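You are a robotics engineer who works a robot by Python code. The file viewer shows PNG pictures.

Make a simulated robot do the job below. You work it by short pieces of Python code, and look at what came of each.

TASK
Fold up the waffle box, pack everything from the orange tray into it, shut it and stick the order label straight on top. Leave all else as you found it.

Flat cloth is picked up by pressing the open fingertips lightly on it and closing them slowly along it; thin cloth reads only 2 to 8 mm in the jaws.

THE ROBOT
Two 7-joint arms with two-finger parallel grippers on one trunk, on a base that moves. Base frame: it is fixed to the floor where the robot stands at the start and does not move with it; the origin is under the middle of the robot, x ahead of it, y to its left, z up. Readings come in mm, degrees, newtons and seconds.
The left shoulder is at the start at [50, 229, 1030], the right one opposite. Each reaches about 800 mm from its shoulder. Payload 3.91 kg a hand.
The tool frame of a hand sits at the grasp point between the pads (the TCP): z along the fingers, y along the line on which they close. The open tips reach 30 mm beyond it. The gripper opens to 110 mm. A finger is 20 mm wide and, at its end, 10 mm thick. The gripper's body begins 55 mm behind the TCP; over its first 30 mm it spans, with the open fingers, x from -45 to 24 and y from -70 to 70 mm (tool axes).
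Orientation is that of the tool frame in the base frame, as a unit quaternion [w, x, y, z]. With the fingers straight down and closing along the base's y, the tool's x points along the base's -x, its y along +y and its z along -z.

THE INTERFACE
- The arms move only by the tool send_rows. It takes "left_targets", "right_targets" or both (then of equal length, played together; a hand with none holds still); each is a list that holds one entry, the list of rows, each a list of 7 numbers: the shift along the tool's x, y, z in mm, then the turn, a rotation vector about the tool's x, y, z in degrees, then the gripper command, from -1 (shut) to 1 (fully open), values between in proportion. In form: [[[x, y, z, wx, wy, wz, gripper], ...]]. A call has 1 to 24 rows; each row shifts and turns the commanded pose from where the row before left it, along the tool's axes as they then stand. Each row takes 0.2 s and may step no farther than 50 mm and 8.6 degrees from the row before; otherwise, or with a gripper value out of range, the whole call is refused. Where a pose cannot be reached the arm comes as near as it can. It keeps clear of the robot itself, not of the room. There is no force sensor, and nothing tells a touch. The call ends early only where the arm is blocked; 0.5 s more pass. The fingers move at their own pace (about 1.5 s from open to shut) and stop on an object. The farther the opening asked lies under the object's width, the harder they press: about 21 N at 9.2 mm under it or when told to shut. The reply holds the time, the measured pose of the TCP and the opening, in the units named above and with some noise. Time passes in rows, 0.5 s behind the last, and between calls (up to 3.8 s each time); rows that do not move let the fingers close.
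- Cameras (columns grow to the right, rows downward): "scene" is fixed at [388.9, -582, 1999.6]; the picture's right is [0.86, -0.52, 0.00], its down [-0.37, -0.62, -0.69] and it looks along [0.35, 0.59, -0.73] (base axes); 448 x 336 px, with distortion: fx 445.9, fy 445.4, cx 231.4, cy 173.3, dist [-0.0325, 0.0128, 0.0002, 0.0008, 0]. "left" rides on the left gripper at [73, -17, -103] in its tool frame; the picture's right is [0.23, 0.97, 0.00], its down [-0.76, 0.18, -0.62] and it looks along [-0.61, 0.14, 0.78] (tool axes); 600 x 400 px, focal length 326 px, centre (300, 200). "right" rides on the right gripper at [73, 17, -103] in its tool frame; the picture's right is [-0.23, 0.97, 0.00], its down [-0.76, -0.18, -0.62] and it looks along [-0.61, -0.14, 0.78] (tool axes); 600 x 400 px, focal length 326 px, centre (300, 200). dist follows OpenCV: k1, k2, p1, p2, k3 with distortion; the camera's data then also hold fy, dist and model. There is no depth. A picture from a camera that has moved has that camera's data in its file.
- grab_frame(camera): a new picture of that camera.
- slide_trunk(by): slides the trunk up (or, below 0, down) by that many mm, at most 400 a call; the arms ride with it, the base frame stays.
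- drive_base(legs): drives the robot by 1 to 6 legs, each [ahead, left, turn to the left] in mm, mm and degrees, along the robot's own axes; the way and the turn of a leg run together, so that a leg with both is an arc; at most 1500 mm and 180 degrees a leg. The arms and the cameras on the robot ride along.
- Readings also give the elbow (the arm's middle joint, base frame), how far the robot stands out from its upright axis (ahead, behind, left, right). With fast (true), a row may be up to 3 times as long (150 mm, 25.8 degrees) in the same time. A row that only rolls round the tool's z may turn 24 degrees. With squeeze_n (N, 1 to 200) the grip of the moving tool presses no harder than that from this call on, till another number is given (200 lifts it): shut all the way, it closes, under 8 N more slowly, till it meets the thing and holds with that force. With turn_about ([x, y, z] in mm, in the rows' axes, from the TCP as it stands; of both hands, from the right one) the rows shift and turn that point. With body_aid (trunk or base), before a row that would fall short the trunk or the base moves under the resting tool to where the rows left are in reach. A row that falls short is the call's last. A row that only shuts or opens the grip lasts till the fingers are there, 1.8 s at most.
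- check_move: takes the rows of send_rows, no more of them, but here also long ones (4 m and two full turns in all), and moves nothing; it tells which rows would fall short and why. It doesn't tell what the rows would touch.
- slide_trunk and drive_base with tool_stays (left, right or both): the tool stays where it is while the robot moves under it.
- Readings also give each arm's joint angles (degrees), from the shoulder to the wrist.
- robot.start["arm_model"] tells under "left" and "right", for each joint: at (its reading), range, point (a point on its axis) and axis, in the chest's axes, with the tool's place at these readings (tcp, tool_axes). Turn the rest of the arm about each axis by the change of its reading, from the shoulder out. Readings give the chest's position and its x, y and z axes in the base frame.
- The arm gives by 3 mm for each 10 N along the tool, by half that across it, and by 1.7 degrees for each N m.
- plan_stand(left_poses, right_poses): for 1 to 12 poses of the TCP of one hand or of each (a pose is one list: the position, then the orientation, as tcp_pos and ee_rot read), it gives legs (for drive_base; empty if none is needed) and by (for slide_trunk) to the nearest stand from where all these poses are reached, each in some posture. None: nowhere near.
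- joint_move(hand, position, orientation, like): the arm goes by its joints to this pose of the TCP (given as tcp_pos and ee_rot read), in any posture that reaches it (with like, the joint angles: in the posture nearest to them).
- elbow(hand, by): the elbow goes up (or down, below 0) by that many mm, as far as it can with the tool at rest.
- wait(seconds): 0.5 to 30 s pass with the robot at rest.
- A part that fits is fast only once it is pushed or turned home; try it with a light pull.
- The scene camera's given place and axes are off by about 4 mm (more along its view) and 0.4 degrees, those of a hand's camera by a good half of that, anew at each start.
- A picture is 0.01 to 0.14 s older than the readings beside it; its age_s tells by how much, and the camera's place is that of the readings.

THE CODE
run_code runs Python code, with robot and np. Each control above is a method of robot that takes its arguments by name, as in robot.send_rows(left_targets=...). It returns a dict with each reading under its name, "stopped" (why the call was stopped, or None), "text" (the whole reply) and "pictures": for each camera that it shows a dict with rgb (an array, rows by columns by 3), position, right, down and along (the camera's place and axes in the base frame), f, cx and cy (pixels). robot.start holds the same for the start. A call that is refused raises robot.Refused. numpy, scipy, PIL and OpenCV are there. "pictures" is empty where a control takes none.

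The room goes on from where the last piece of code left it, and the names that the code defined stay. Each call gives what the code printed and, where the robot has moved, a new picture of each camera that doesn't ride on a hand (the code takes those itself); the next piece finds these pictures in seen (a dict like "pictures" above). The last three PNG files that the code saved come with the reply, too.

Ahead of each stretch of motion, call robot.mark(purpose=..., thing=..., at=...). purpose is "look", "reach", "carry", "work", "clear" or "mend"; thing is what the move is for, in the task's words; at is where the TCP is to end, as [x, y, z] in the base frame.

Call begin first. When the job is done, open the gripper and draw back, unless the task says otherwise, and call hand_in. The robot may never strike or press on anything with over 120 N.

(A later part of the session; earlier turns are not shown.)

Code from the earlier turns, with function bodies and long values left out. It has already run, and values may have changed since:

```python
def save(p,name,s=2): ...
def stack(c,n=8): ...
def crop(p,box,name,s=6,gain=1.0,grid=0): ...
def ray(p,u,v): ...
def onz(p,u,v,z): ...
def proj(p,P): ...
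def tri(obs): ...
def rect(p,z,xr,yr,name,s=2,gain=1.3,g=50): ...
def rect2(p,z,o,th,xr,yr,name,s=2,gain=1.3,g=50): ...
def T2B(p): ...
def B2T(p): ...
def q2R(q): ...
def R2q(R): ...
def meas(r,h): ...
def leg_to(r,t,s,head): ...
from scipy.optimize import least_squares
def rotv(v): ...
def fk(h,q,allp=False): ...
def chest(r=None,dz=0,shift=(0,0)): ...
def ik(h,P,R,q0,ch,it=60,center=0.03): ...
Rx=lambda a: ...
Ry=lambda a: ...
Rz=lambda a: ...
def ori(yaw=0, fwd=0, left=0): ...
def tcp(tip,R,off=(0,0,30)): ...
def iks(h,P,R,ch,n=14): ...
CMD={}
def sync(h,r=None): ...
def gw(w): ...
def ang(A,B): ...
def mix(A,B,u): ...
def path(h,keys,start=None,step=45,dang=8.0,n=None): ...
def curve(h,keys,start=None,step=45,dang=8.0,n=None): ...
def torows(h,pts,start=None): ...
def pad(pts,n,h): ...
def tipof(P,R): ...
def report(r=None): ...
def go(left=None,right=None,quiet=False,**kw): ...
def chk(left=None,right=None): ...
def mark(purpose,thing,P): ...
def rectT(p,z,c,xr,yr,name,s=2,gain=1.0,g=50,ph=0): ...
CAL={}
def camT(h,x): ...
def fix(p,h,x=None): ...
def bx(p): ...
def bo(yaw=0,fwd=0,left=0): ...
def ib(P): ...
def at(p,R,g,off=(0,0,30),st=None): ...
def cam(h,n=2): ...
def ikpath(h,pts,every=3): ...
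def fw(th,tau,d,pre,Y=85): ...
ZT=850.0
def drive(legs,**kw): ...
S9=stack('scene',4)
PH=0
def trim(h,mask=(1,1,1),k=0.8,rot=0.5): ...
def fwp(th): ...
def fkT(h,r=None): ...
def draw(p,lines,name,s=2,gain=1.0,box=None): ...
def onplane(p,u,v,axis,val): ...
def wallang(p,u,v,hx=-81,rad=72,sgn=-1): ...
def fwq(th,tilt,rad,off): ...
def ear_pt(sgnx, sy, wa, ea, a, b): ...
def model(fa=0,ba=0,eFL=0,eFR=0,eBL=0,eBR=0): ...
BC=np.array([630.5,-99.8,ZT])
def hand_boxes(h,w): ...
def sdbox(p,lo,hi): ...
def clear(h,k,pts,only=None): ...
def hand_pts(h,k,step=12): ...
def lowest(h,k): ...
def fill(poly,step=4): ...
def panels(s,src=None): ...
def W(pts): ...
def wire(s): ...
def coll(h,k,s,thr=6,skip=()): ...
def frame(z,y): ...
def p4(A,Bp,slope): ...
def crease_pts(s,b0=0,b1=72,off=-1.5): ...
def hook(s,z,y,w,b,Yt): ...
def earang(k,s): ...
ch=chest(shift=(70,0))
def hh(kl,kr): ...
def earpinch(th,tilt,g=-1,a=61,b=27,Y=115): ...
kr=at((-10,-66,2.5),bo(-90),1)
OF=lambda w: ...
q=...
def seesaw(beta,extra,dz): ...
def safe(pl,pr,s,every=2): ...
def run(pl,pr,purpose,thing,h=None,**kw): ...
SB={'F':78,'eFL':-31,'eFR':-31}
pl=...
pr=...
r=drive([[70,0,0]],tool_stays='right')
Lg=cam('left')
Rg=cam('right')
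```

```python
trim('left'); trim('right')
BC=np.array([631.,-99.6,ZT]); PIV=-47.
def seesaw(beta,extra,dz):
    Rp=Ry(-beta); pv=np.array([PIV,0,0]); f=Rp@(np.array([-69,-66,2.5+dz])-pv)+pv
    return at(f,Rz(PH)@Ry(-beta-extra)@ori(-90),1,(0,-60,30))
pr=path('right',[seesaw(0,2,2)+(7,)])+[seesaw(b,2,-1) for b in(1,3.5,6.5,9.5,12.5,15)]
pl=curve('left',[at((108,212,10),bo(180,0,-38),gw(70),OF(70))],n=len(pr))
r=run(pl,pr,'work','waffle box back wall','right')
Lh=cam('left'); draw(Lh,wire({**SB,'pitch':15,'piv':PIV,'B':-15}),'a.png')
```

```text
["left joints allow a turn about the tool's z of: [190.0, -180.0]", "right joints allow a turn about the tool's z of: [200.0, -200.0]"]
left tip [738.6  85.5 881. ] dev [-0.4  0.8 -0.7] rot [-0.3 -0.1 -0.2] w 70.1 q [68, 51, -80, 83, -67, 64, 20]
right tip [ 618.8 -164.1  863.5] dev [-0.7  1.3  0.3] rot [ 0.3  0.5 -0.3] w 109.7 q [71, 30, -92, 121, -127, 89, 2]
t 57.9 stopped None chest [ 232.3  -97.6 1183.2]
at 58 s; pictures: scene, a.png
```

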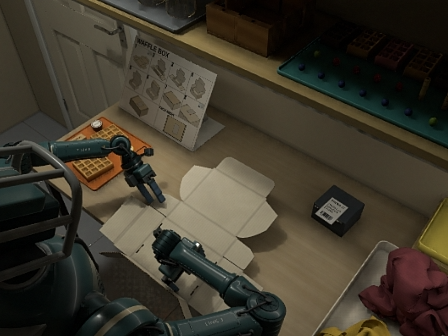

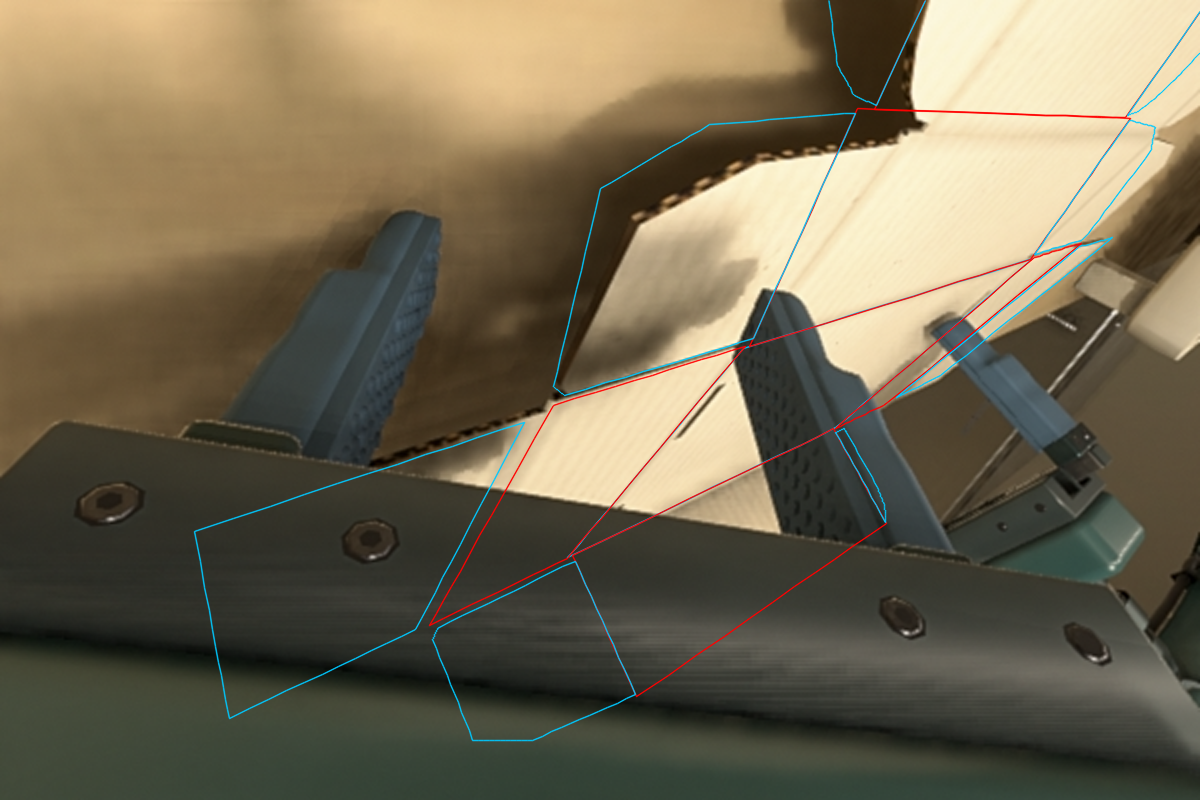

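```python
def earpush(e,tilt,w,X=112,rad=55):
    t=np.radians(e); u=np.array([0,np.cos(t),np.sin(t)]); nrm=np.array([0,np.sin(t),-np.cos(t)])
    if e<90-tilt: p=77*u+(77-rad)*np.array([0,-np.sin(np.radians(tilt)),-np.cos(np.radians(tilt))])
    else: p=rad*u
    return at(np.array([X,115,1.5])+p+1.5*nrm,bo(180,0,-tilt),gw(w),OF(w))
trim('left')
pl=path('left',[at((110,171,14),bo(180,0,-38),gw(70),OF(70),21)]); n0=len(pl)
pl+=[earpush(e,38,70) for e in(25,26,27,28,29,30,33)]
pr=[(*CMD['right'],1)]*n0+[seesaw(b,x,d) for b,x,d in((12.5,2,-1),(9.5,2,-1),(6.5,2,-1),(3.5,1.5,-1),(1,.7,-1.5),(0,0,-4.5),(0,0,-8))]
pl+=[earpush(*a) for a in((45,36,62),(60,33,54),(76,30,46),(92,26,38),(108,22,36),(122,19,36),(133,17,36),(140,16,36))]
safe(pl[-8:],[pr[-1]],{'F':78})
r=run(pl,pr,'work','waffle box back ear')
Li=cam('left'); draw(Li,wire({**SB,'eBL':140}),'a.png')
```

```text
rows 8 hand-hand 42.0 low {'left': 31.2, 'right': -5.5} near {('right', 'base'): (-5.0, 'f+', 0), ('right', 'F'): (5.3, 'f-', 0)}
["left joints allow a turn about the tool's z of: [220.0, -120.0]", "right joints allow a turn about the tool's z of: [200.0, -160.0]"]
left tip [741.1 -43.3 893.7] dev [-1.9 -0.3  0.8] rot [0.1 0.  0.1] w 35.8 q [81, 27, -91, 84, -88, 71, 55]
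right tip [ 620.9 -166.4  853.4] dev [-1.1 -0.9  8.9] rot [ 0.1 -0.1  0. ] w 109.5 q [70, 29, -88, 108, -109, 88, -10]
t 62.5 stopped None chest [ 231.   -98.1 1183.1]
at 63 s; pictures: scene, a.png
```

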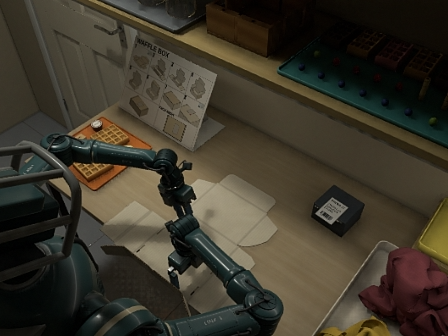

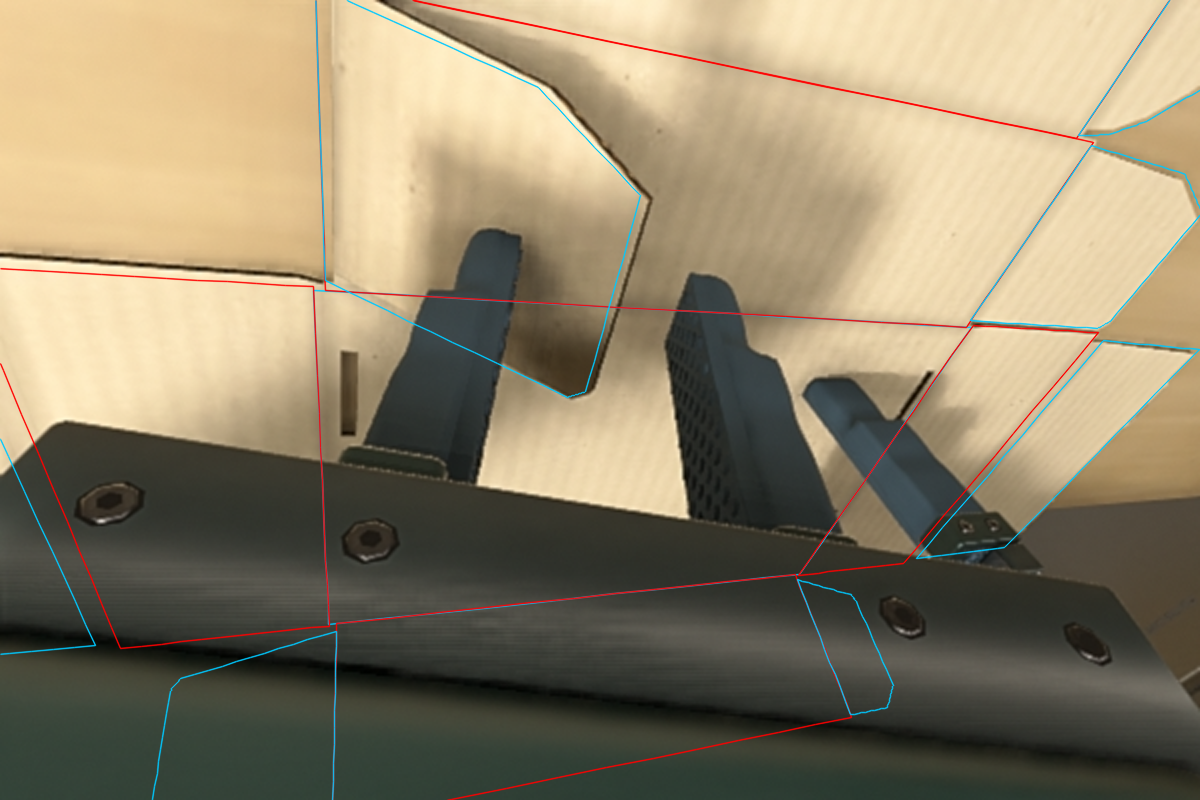

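```python
trim('left',k=.5)
pl=curve('left',[at((110,88,53),bo(180,-7,-13),gw(45),OF(45)),at((104,118,56),bo(180,-18,-7),gw(60),OF(55)),earpinch(0,-30,gw(60))],step=18,dang=7)
r=run(pl,None,'reach','waffle box back ear')
Lj=cam('left'); draw(Lj,wire({**SB,'eBL':90}),'a.png')
```

```text
["left joints allow a turn about the tool's z of: [210.0, -140.0]"]
left tip [727.7  15.  891.3] dev [ 1.3 -0.3  0.5] rot [-0.  0.  0.] w 59.9 q [82, 10, -95, 46, -74, 104, 36]
right tip [ 620.9 -166.4  853.4] dev [-1.1 -0.9  8.9] rot [ 0.1 -0.1  0. ] w 109.5 q [70, 29, -88, 108, -109, 88, -10]
t 64.0 stopped None chest [ 231.   -98.1 1183.1]
at 64 s; pictures: scene, a.png
```

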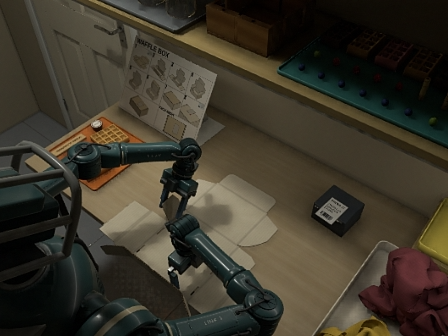

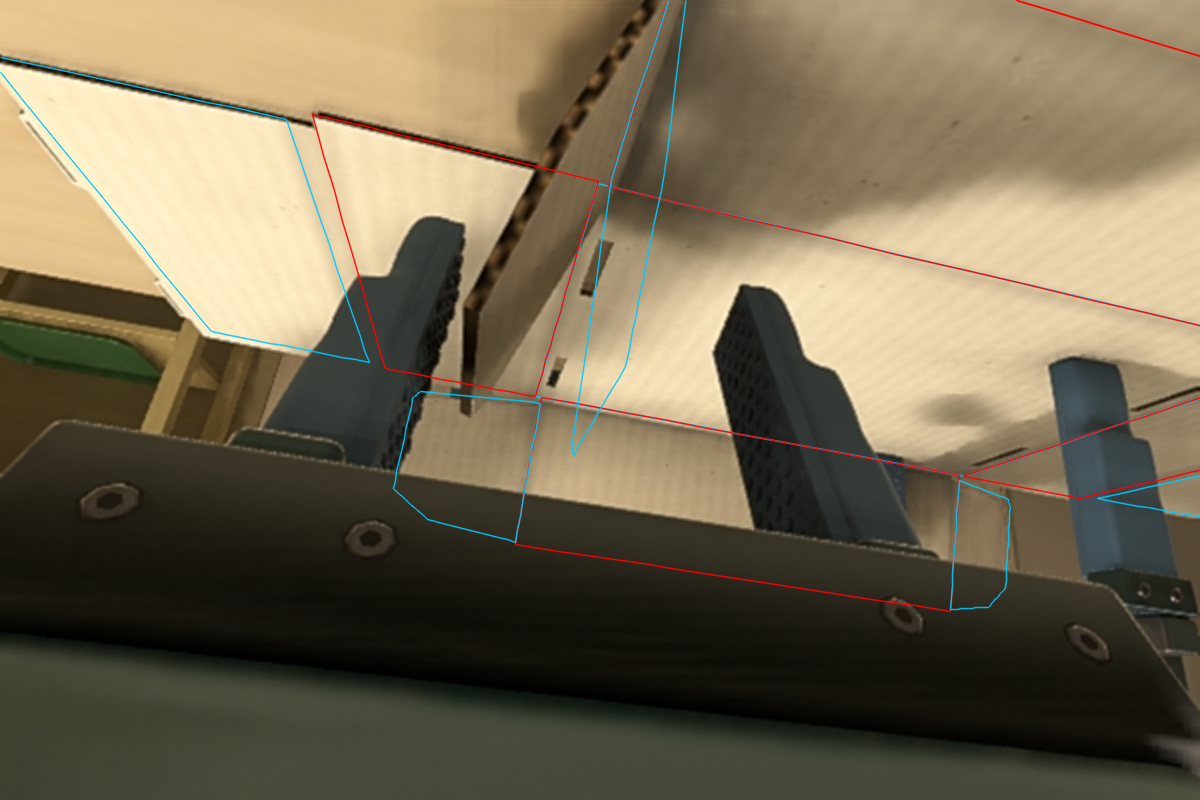

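```python
print(onplane(Lj,236,153,0,137),onplane(Lj,234,205,0,88))
trim('left',k=.6)
k0=earpinch(0,-30,-1,Y=114.5)
mark('work','waffle box back wall',k0[0]); r=go([k0])
pl=[earpinch(t,-30+min(t,70)*1.0 if t<=45 else 15+(t-45)*25/43,-1,Y=114.5) for t in(3,8,15,22,30,38,45)]
r=run(pl,None,'work','waffle box back wall')
Lk=cam('left'); draw(Lk,wire({**SB,'eBL':90,'B':45}),'a.png'); Rk=cam('right'); draw(Rk,wire({**SB,'eBL':90,'B':45}),'b.png')
```

```text
[137.  137.8  74. ] [ 88.  138.2  72.7]
["left joints allow a turn about the tool's z of: [210.0, -140.0]"]
left tip [725.2  14.5 890.8] dev [-1.3 -0.4 -0. ] rot [-0.1 -0.1 -0.2] w 2.7 q [82, 10, -95, 46, -74, 104, 36]
right tip [ 620.9 -166.4  853.4] dev [-1.1 -0.9  8.9] rot [ 0.1 -0.1  0. ] w 109.5 q [70, 29, -88, 108, -109, 88, -10]
t 64.9 stopped None chest [ 231.2  -98.3 1183.1]
["left joints allow a turn about the tool's z of: [260.0, -100.0]"]
left tip [693.9  15.2 889.6] dev [-0.5  0.4  0. ] rot [-0.1  0.1  0.1] w 2.5 q [89, 35, -103, 110, -111, 74, 79]
right tip [ 620.7 -165.8  853.4] dev [-1.4 -0.4  8.9] rot [ 0.2 -0.1  0.5] w 109.5 q [70, 29, -88, 108, -108, 88, -11]
t 66.7 stopped None chest [ 230.8  -97.6 1180.2]
at 67 s; pictures: scene, a.png, b.png
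```

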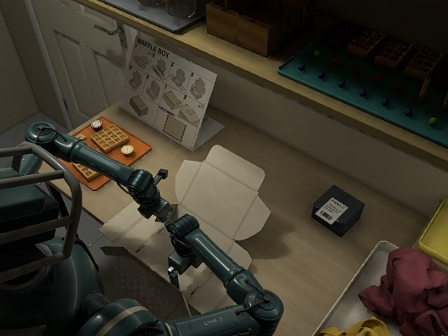

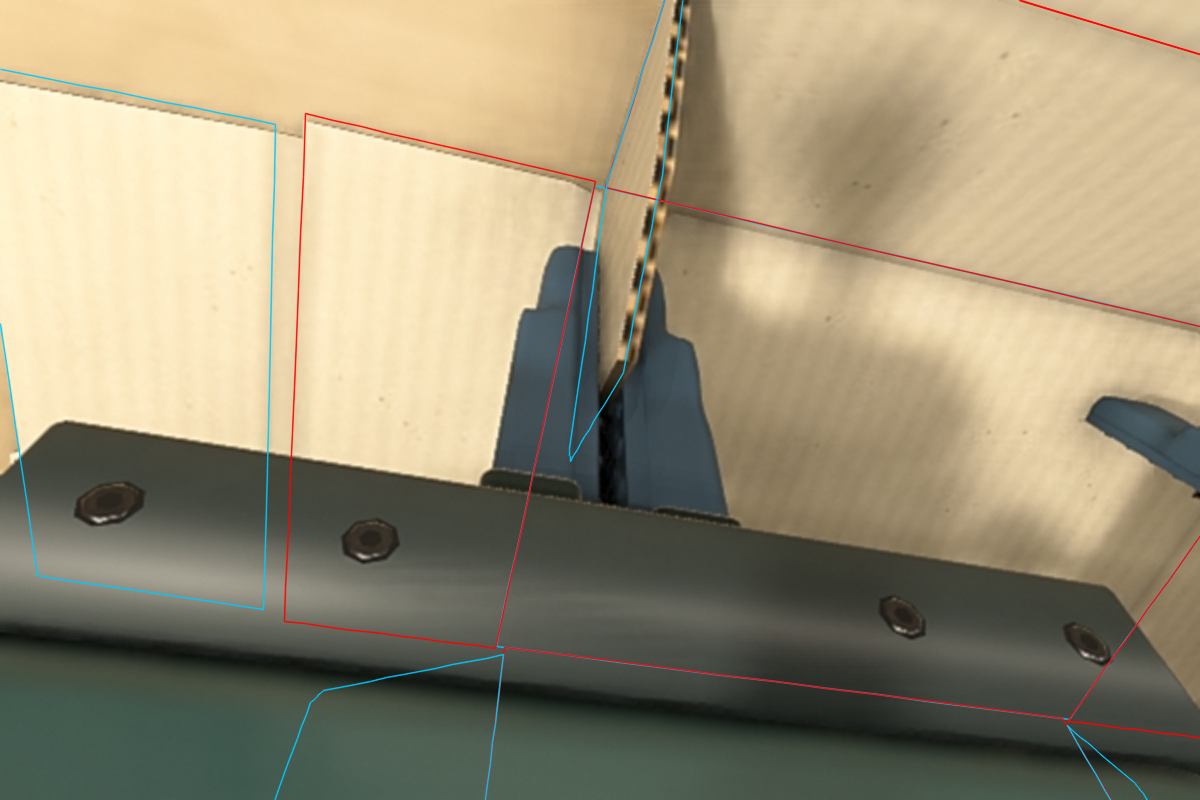

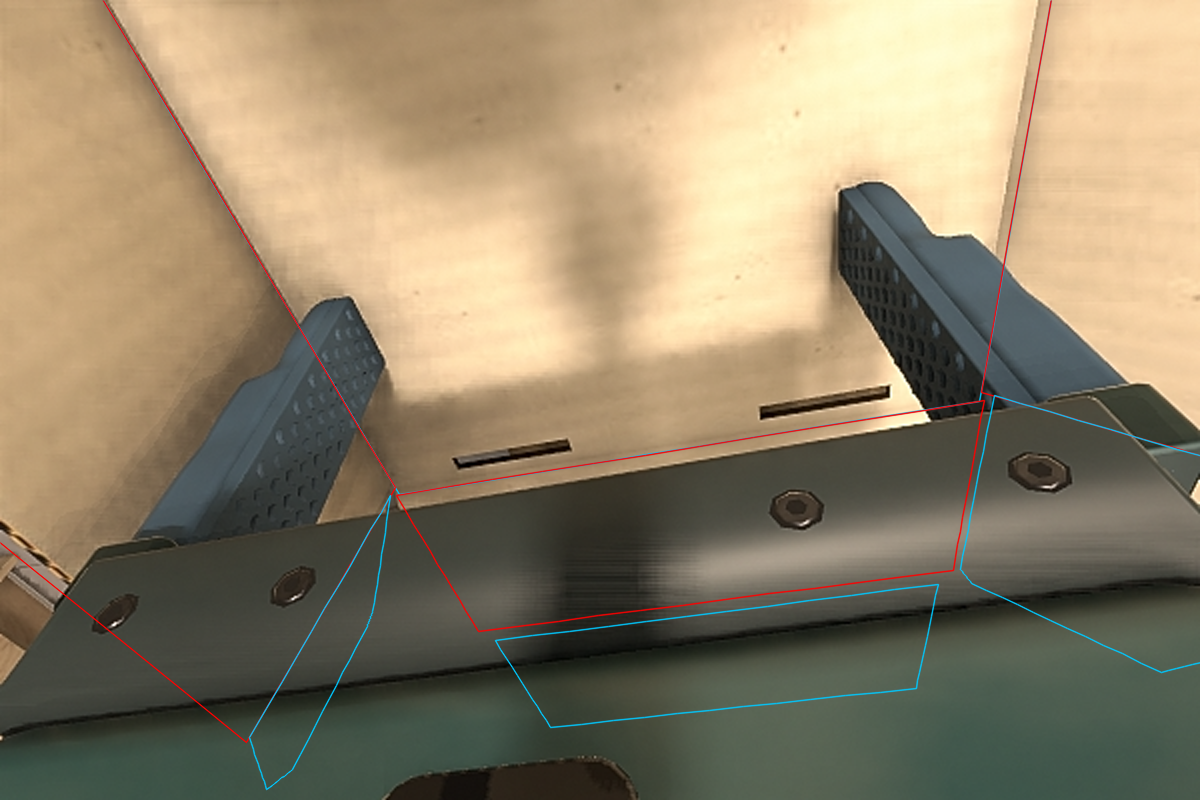

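```python
pl=[earpinch(t,15+(t-45)*23/40,-1,Y=114.5) for t in(52,60,68,75,81,85)]
kf=pl[-1]; dz=lowest('left',kf)['f+']-2.7; print(dz)
pl+=[(kf[0]+[0,0,-dz],kf[1],-1)]
safe(pl,None,{'F':78,'eFL':-31})
r=run(pl,None,'work','waffle box back wall')
Ll=cam('left'); draw(Ll,wire({**SB,'eBL':90,'B':85}),'a.png'); Rl_=cam('right'); Sl=stack('scene',4); crop(Sl,(90,110,300,320),'b.png',5,1.5,10)
```

```text
5.2
rows 7 hand-hand 15.5 low {'left': 2.7, 'right': 1000000000.0} near {('left', 'base'): (1.2, 'f-', 6), ('left', 'oL'): (1.2, 'f-', 6)}
["left joints allow a turn about the tool's z of: [310.0, -90.0]"]
left tip [670.6  15.2 868.1] dev [0.9 0.2 8.7] rot [ 0.1 -1.7  0.2] w 3.0 q [81, 36, -113, 126, -153, 80, 105]
right tip [ 620.4 -164.4  852.6] dev [-1.6  1.1  8.1] rot [ 0.2 -0.   0.9] w 109.5 q [70, 29, -88, 108, -109, 88, -11]
t 68.5 stopped None chest [ 229.3  -98.1 1183.5]
at 68 s; pictures: scene, a.png, b.png
```

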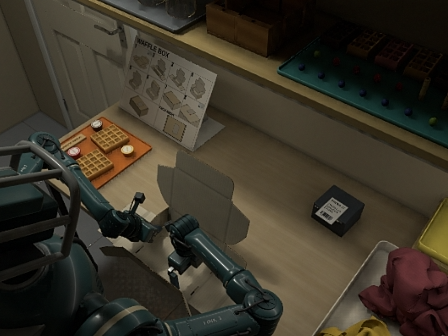

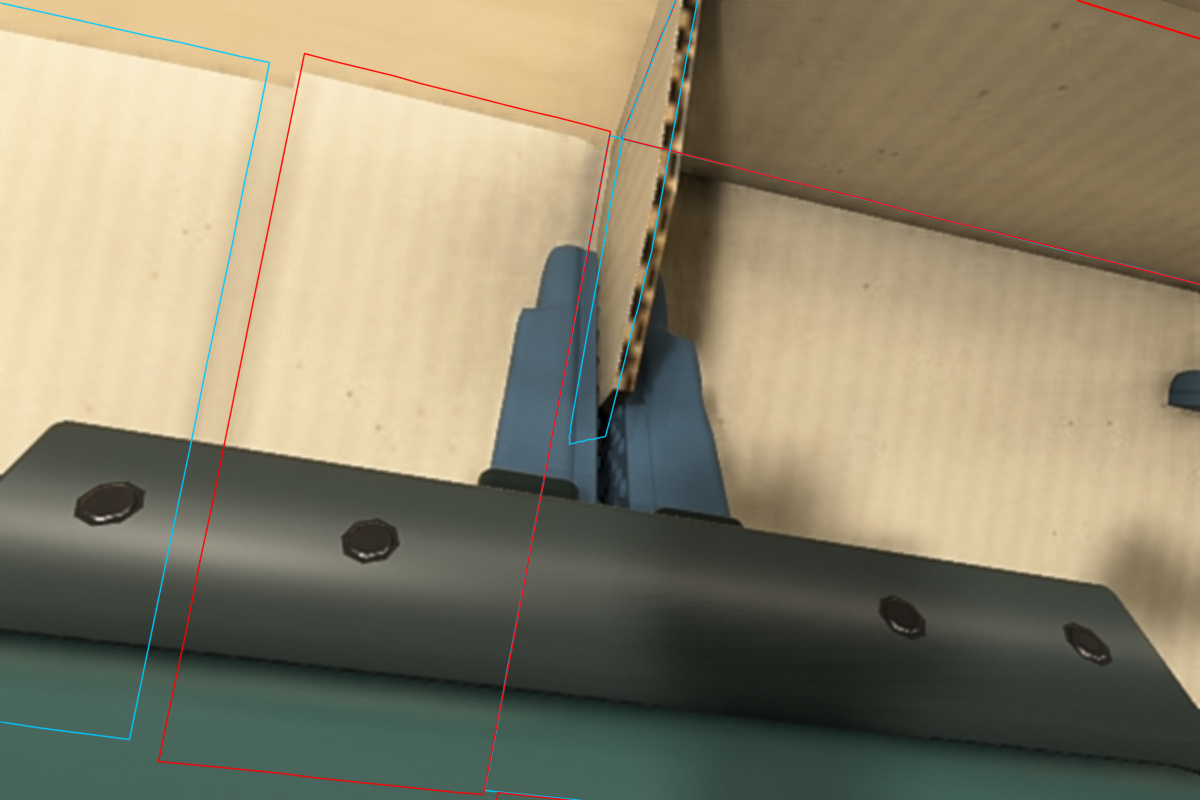

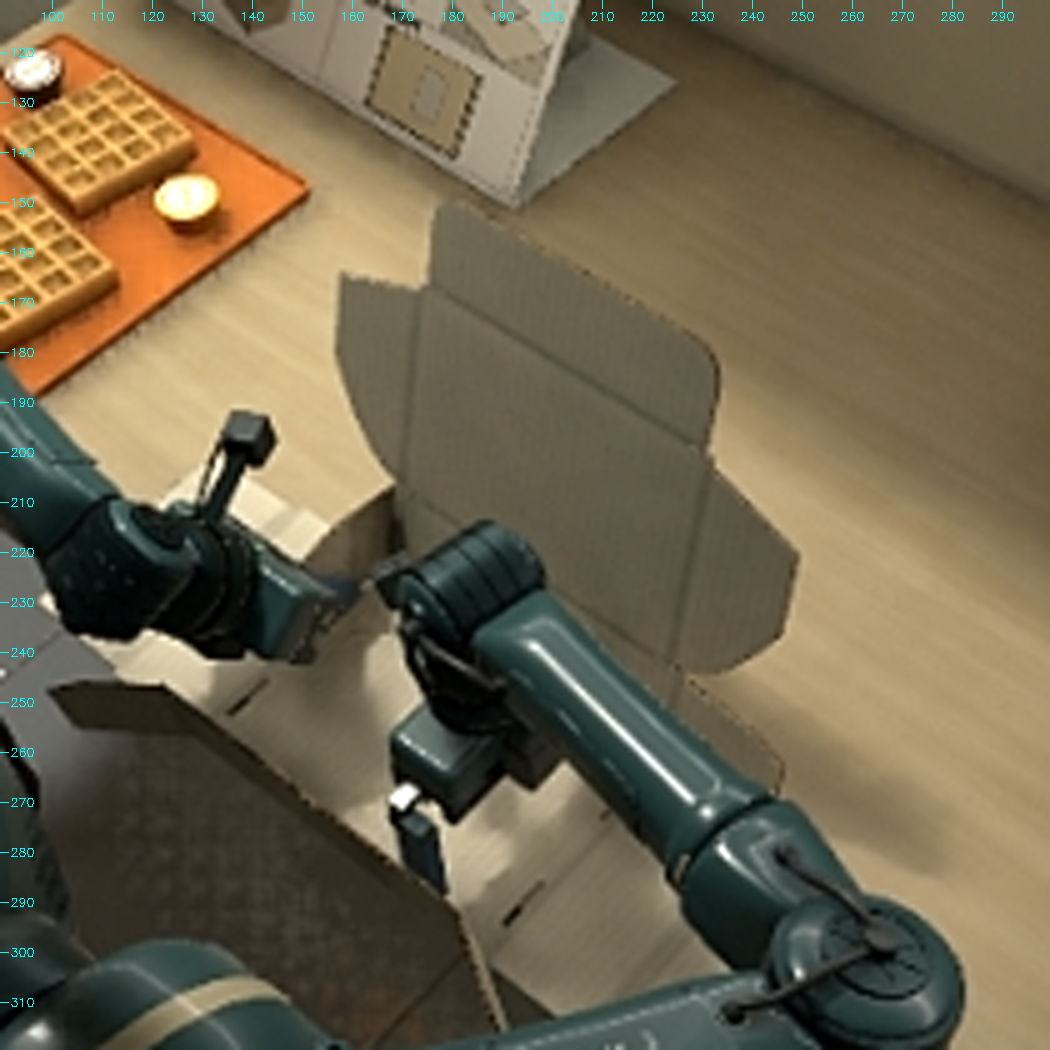

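```python
# scene calibration on the flat blank in S9 (centre 628,-99.5) 
def scn(x,p):
    M=np.array([p['right'],p['down'],p['along']]).T; M2=M@rotv(np.radians(x[3:6])); q=dict(p)
    q.update(position=p['position']+M@x[:3],right=M2[:,0],down=M2[:,1],along=M2[:,2]); return q
# features as read off the rectified S9 (centre 635,-100, z 852) and their true box coordinates
rd=[((75.5,127.5),(81,118)),((75.5,-107),(81,-118)),((-87.5,127.5),(-81,118)),((-87.5,-107),(-81,-118)),((-152,9.5),(-143.5,0)),((308,114),(313,104)),((308,-95),(313,-104))]
uv=proj(S9,[T2B([635+a[0],-100+a[1],852]) for a,b in rd]); Pw=np.array([T2B([628+b[0],-99.5+b[1],852.6]) for a,b in rd])
s_=least_squares(lambda x:np.r_[(proj(scn(x,S9),Pw)-uv).ravel()/.3,x[:3]/[4,4,7],x[3:]/.4],np.zeros(6)); CAL['scene']=s_.x; print(s_.x.round(2),np.abs(s_.fun[:14]).max()*.3)
Sl=fix(Sl,'scene')
print(onplane(Ll,313,196,1,114.5),onplane(Ll,149,36,2,2.6),onplane(Ll,500,122,2,2.6),onplane(Ll,360,90,2,2.6))
draw(Sl,wire({**SB,'eBL':90,'B':88}),'b.png',5,1.5,(90,110,300,330))
draw(Rl_,wire({**SB,'eBL':90,'B':88}),'a.png')
```

```text
[ 4.91  1.83 -0.31 -0.13  0.05 -0.08] 0.5102363316563583
[ 15.8 114.5  72.5] [ 76.9 190.9   2.6] [77.6  9.3  2.6] [76.1 88.4  2.6]
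at 68 s; pictures: b.png, a.png
```

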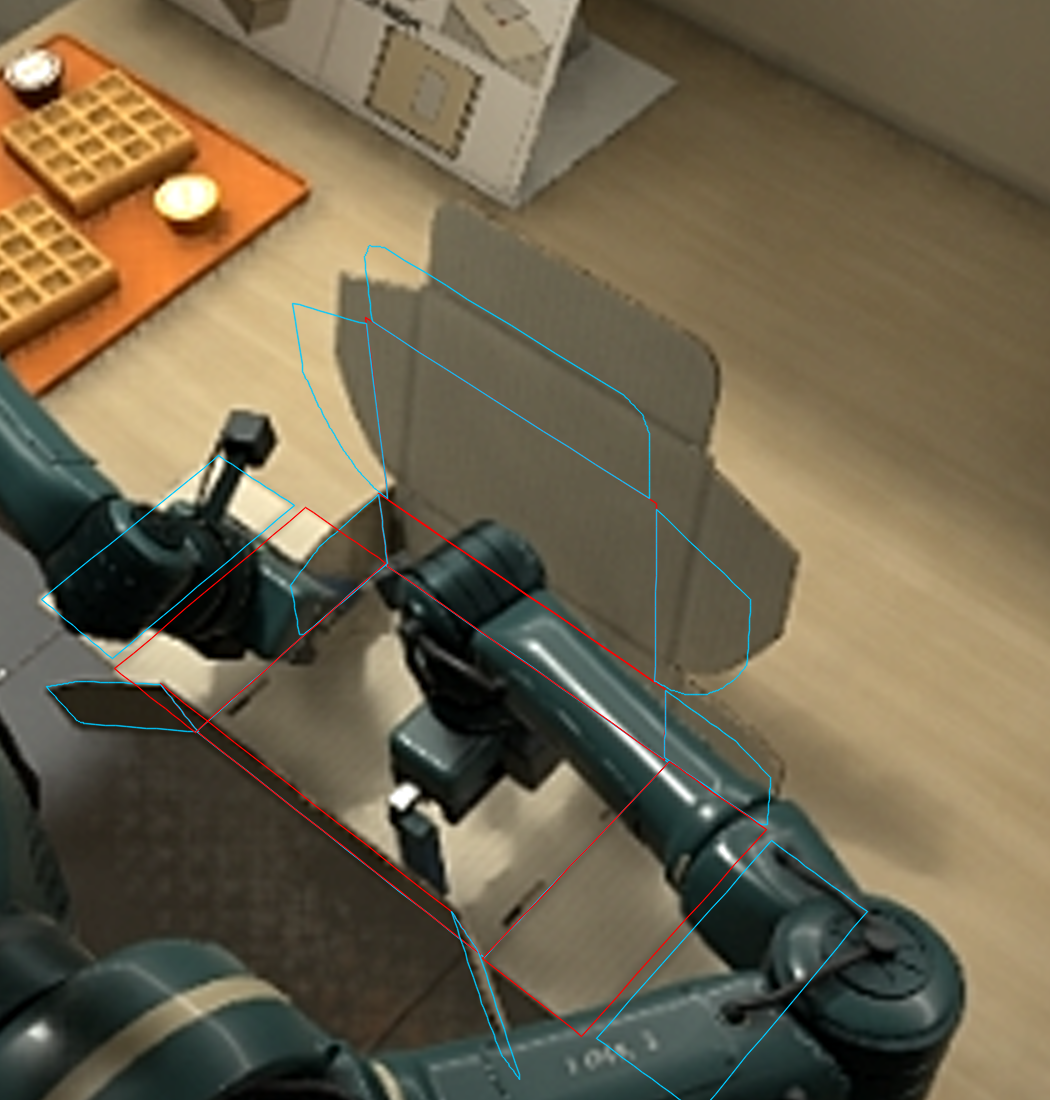

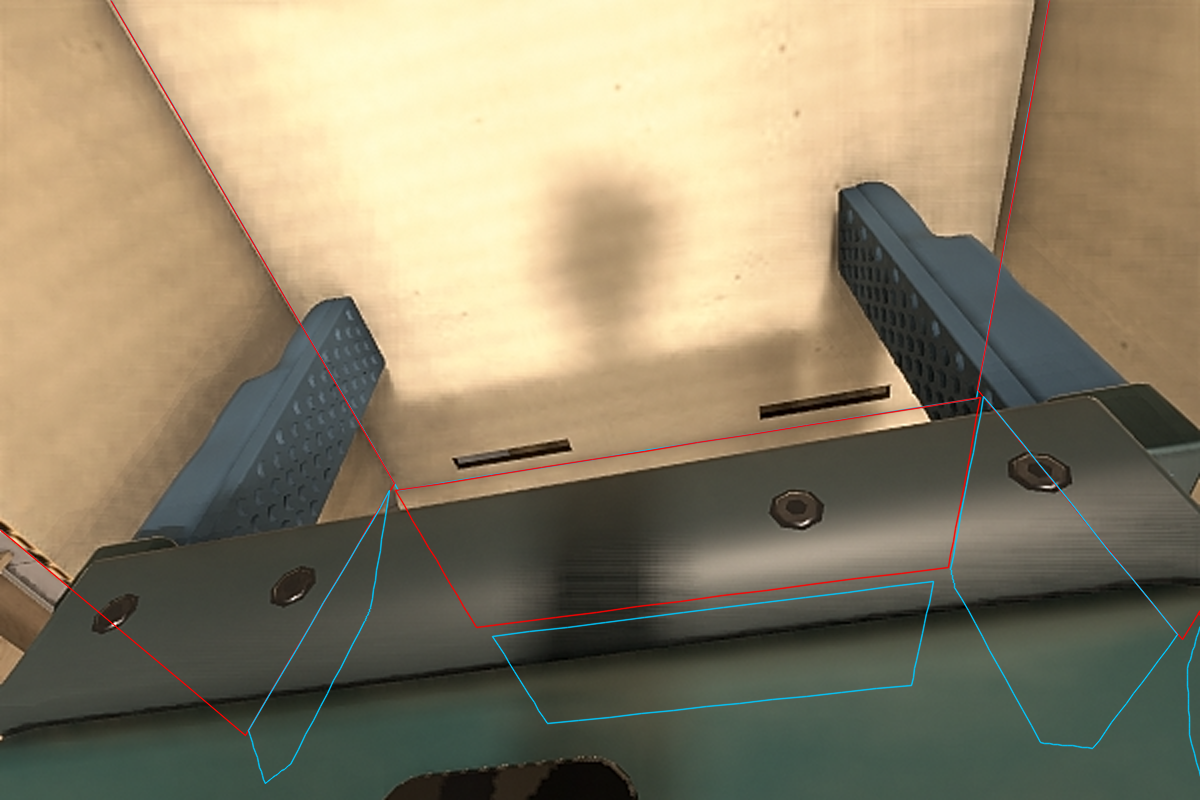

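```python
P,R=CMD['left']
pl=[(P+[0,0,0.],R,-1),(P+[-0.7,0,-1.5],R,-1),(P+[-1.5,0,-4],R,-1),(P+[-2,0,-6.5],R,-1)]
mark('work','waffle box back wall',pl[-1][0]); r=go(pl,squeeze_n=8)
Lm=cam('left'); save(Lm,'a.png')
```

```text
["left joints allow a turn about the tool's z of: [310.0, -90.0]"]
left tip [666.6  14.2 859. ] dev [-0.8 -0.8  6.3] rot [ 0.1 -1.   0.2] w 2.8 q [80, 35, -113, 125, -154, 79, 105]
right tip [ 620.5 -164.4  852.6] dev [-1.5  1.1  8.1] rot [ 0.2 -0.   0.9] w 109.5 q [70, 29, -88, 108, -109, 88, -11]
t 69.5 stopped None chest [ 229.6  -98.  1183.6]
at 70 s; pictures: scene, a.png
```

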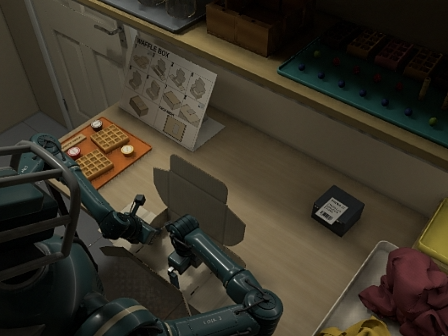

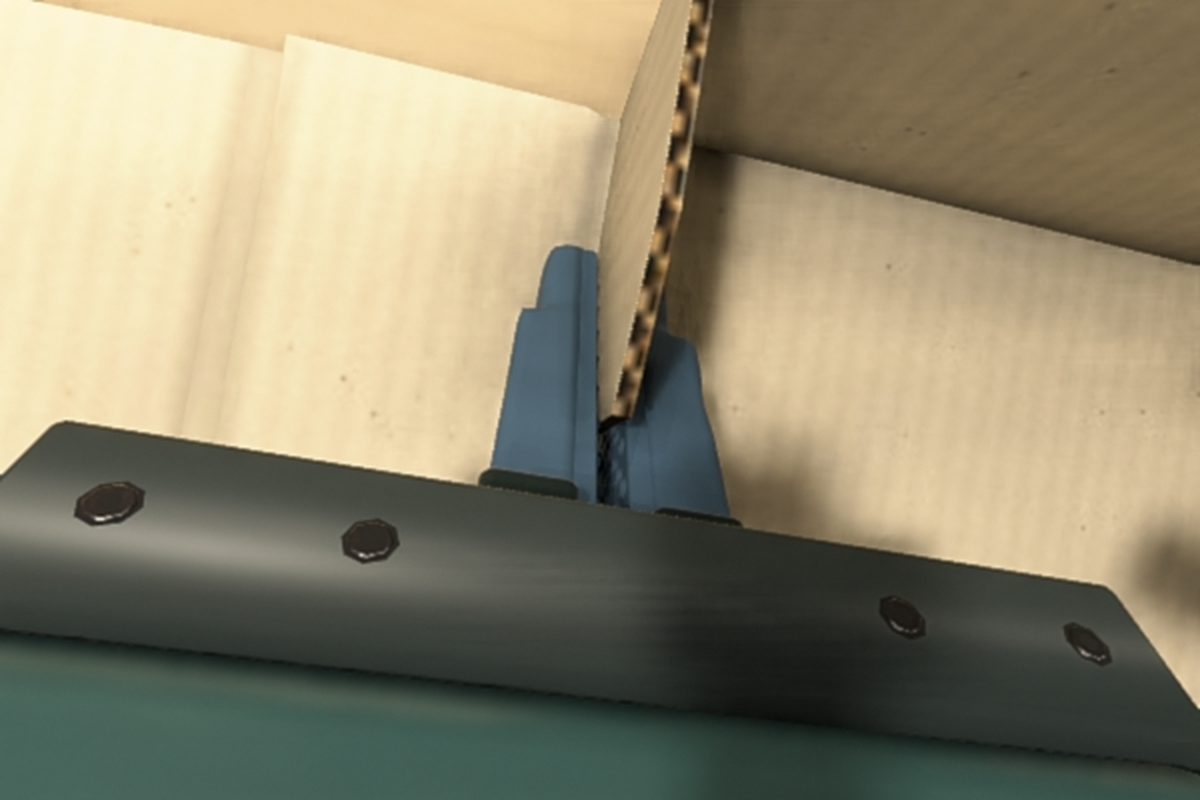

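```python
c=onplane(Lm,311,208.5,1,114.5); print(c,onplane(Lm,143,18,2,2.6),onplane(Lm,600,132,2,2.6),onplane(Lm,365,77,2,2.6))
print('wall',np.degrees(np.arctan2(c[2]-1.5,c[0]-78))-54)
Rm_=cam('right'); rectT(Rm_,852.6,BC,(-110,100),(-140,40),'a.png',5,g=10,ph=PH)
Sm=cam('scene',4); draw(Sm,wire({**SB,'eBL':90,'B':84}),'b.png',5,1.5,(90,110,300,330))
```

```text
[ 11.  114.5  68.3] [ 78.4 191.    2.6] [ 79.2 -42.6   2.6] [77.1 89.   2.6]
wall 81.0856438517796
at 70 s; pictures: a.png, b.png
```

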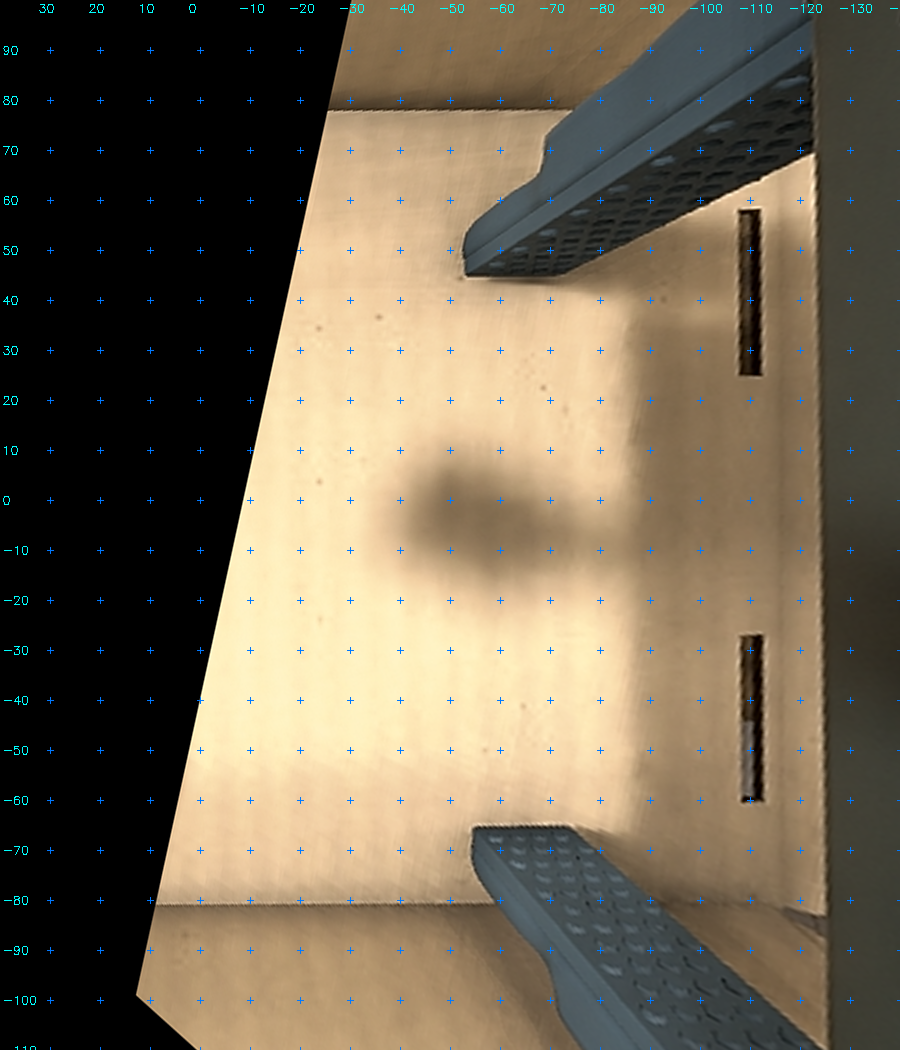

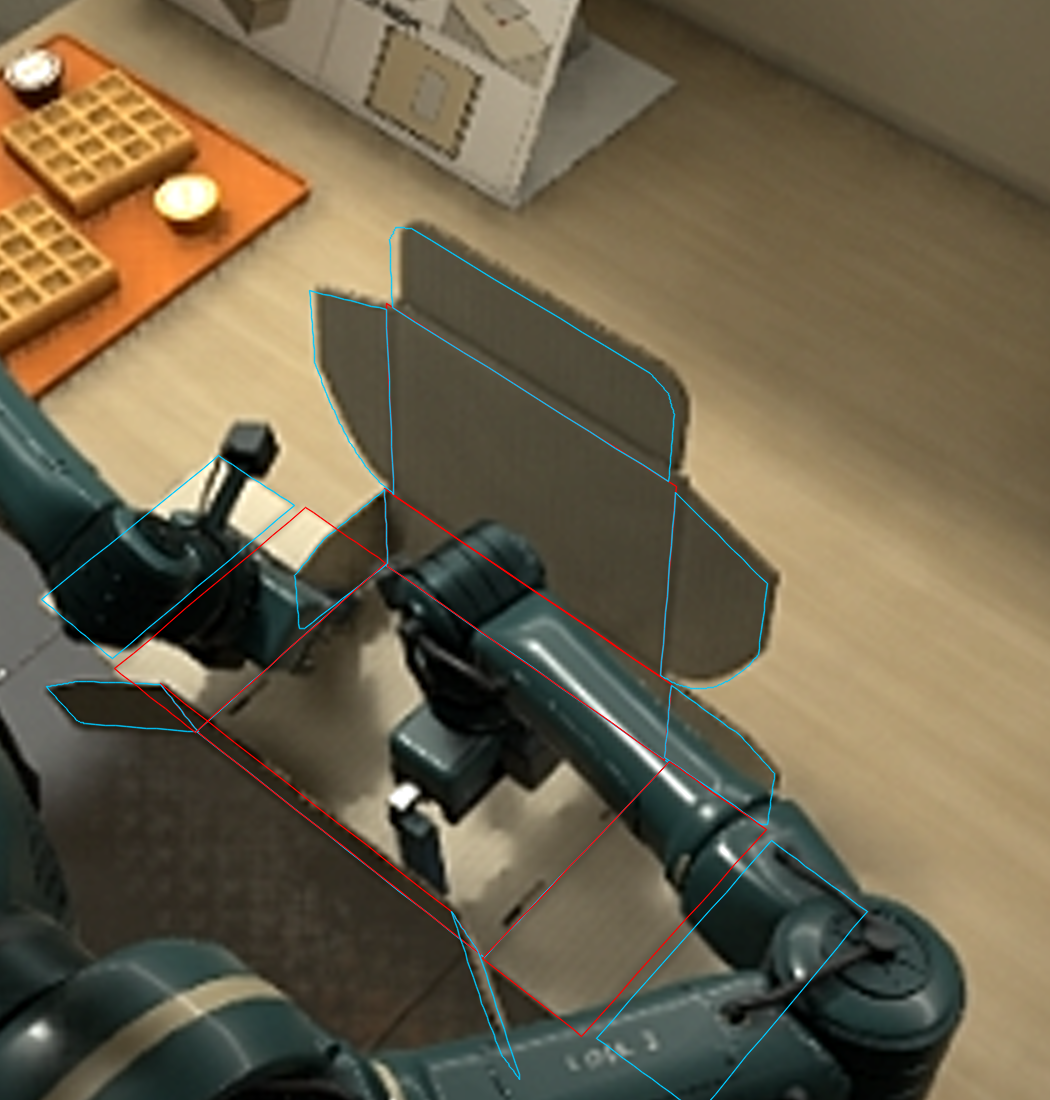

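```python
BC=np.array([629.4,-98.6,ZT]); PH=0.6
def contact(h,R,g,p0,n,pts,off=(0,0,30),d0=40,half=1.3):
    pts=W(pts); n=np.array(n,float); d=d0
    for it in range(60):
        k=at(np.array(p0)+d*n,R,g,off); c=min(v for kk,v in clear(h,k,pts).items() if kk[0]=='f')-half
        if c<0.15: break
        d-=max(c*0.9,0.1)
    return k
def earkey(h,sx,sy,wa,e,R,a=55,b=26,extra=0,g=-1):
    nm='e'+('F' if sx<0 else 'B')+('L' if sy>0 else 'R'); s={nm[1]:wa,nm:e}
    p0=ear_pt(sx,sy,wa,e,a,b); n=ear_pt(sx,sy,wa,e-1,a,b)-p0; n/=np.linalg.norm(n)
    k=contact(h,R,g,p0,n,panels(s)[nm]); return (k[0]+Rz(PH)@n*extra,k[1],k[2])
SB={'F':78,'eFL':-31,'eFR':-31,'B':82,'eBL':90}
Rr=bo(0,0,35)
k0=earkey('right',-1,-1,78,-31,Rr,extra=9); print(ib(tipof(*k0[:2])))
pr=curve('right',[(CMD['right'][0]+[0,0,20],CMD['right'][1],1),at((-12,-120,24),bo(-70,0,8),0),at((-35,-195,26),bo(-40,0,22),-1),at((-110,-218,26),bo(-12,0,32),-1),at((-152,-192,24),Rr,-1),k0],step=35)
pl=[(CMD['left'][0]+[0,0,-2],CMD['left'][1],-1)]
safe(None,pr,SB,1); print(ikpath('right',pr,1))
```

```text
[-150.32640748 -139.45731386   13.84507266]
rows 15 hand-hand 31.0 low {'left': 1000000000.0, 'right': 8.1} near {}
(np.float64(4.3), array([  32.,   76.,  -66.,  140., -103.,   49., -125.]))
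at 70 s; pictures: none, as the robot has not moved
```

```python
r=run(pl,pr,'reach','waffle box front ear','right',squeeze_n=200)
Ln=cam('left'); Rn=cam('right'); draw(Ln,wire(SB),'a.png'); draw(Rn,wire(SB),'b.png',2,1.4)
```

```text
["left joints allow a turn about the tool's z of: [310.0, -90.0]", "right joints allow a turn about the tool's z of: [290.0, -50.0]"]
left tip [666.7  14.2 858.8] dev [-0.7 -0.7  8.1] rot [-0.1 -1.1  0.3] w 2.3 q [80, 36, -113, 125, -154, 79, 106]
right tip [ 479.7 -237.2  862.3] dev [-1.   2.4 -1.5] rot [ 0.1 -0.4 -0.2] w 0.0 q [50, 77, -86, 140, -104, 44, -122]
t 73.6 stopped None chest [ 229.7  -97.8 1183.3]
at 74 s; pictures: scene, a.png, b.png
```

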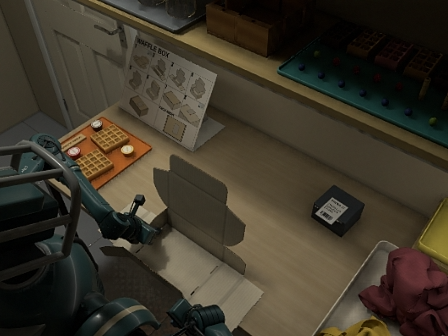

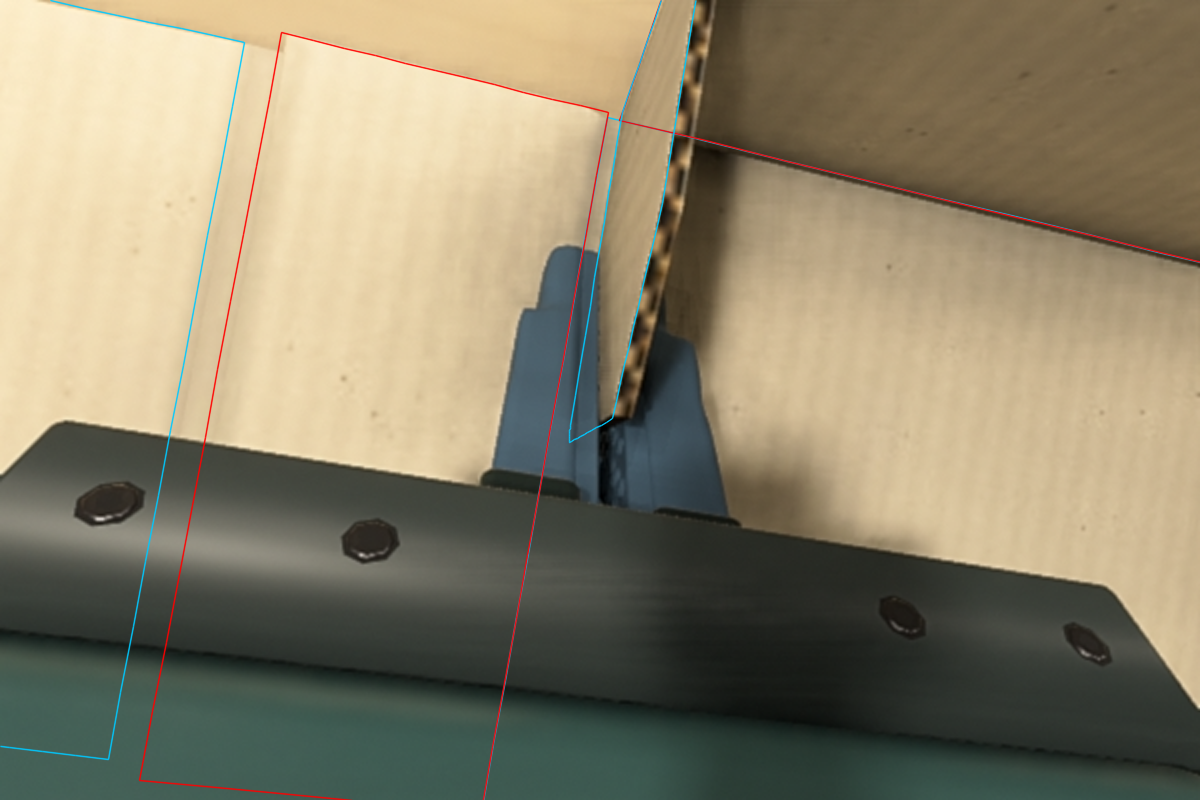

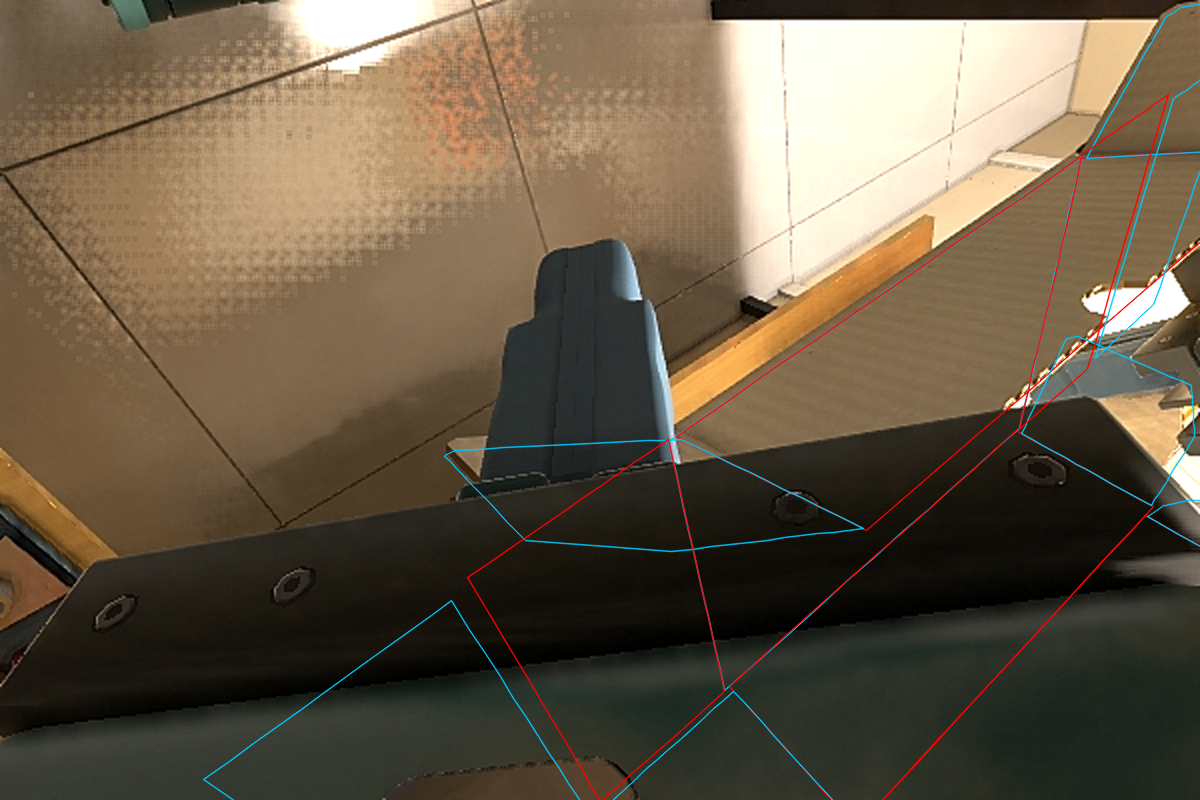

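```python
trim('right')
seq=((-25,78),(-8,80),(10,82),(28,84),(46,84),(64,84),(82,82),(100,80),(118,78),(134,77),(146,77),(154,77))
pr=[earkey('right',-1,-1,wa,e,Rr,b=24) for e,wa in seq]
for k,(e,wa) in zip(pr,seq): print(e,ib(tipof(*k[:2])).round(),min(lowest('right',k).values()),coll('right',k,{**SB,'F':wa,'eFR':e},8,skip=('eFR',)),clear('right',k,W(panels({'F':wa,'eFR':e})['eFR']))['body'],hh((*CMD['left'],-1),k))
```

```text
-25 [-136. -152.   15.] 9.1 {} 37.6 193.2
-8 [-113. -166.   21.] 15.1 {} 42.9 205.3
10 [ -89. -172.   25.] 19.3 {} 46.3 208.6
28 [ -70. -170.   27.] 21.6 {} 49.8 205.8
46 [ -53. -163.   29.] 23.3 {} 53.8 198.5
64 [ -40. -150.   30.] 24.7 {} 56.3 185.8
82 [ -32. -132.   33.] 27.4 {} 55.7 168.3
100 [ -30. -116.   35.] 29.6 {} 56.2 151.8
118 [ -33. -100.   37.] 31.0 {} 54.5 135.5
134 [-40. -85.  36.] 30.3 {} 49.4 121.0
146 [-47. -76.  35.] 28.8 {} 42.5 112.2
154 [-53. -71.  33.] 27.4 {} 35.3 106.6
at 74 s; pictures: none, as the robot has not moved
```

```python
r=run(None,pr+[pr[-1]],'work','waffle box front ear')
Lo=cam('left'); Ro=cam('right'); draw(Lo,wire({**SB,'eFR':154}),'a.png'); draw(Ro,wire({**SB,'eFR':154,'F':77}),'b.png',2,1.2)
```

```text
["right joints allow a turn about the tool's z of: [290.0, -50.0]"]
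left tip [666.8  13.8 858.8] dev [-0.6 -1.2  8.1] rot [ 0.  -1.1  0.4] w 2.3 q [80, 36, -113, 126, -154, 80, 106]
right tip [ 577.3 -171.4  883.5] dev [-0.2 -1.4  0.4] rot [ 0.  -0.1  0. ] w 0.0 q [64, 56, -86, 124, -96, 52, -117]
t 76.3 stopped None chest [ 231.6  -97.8 1181.2]
at 76 s; pictures: scene, a.png, b.png
```

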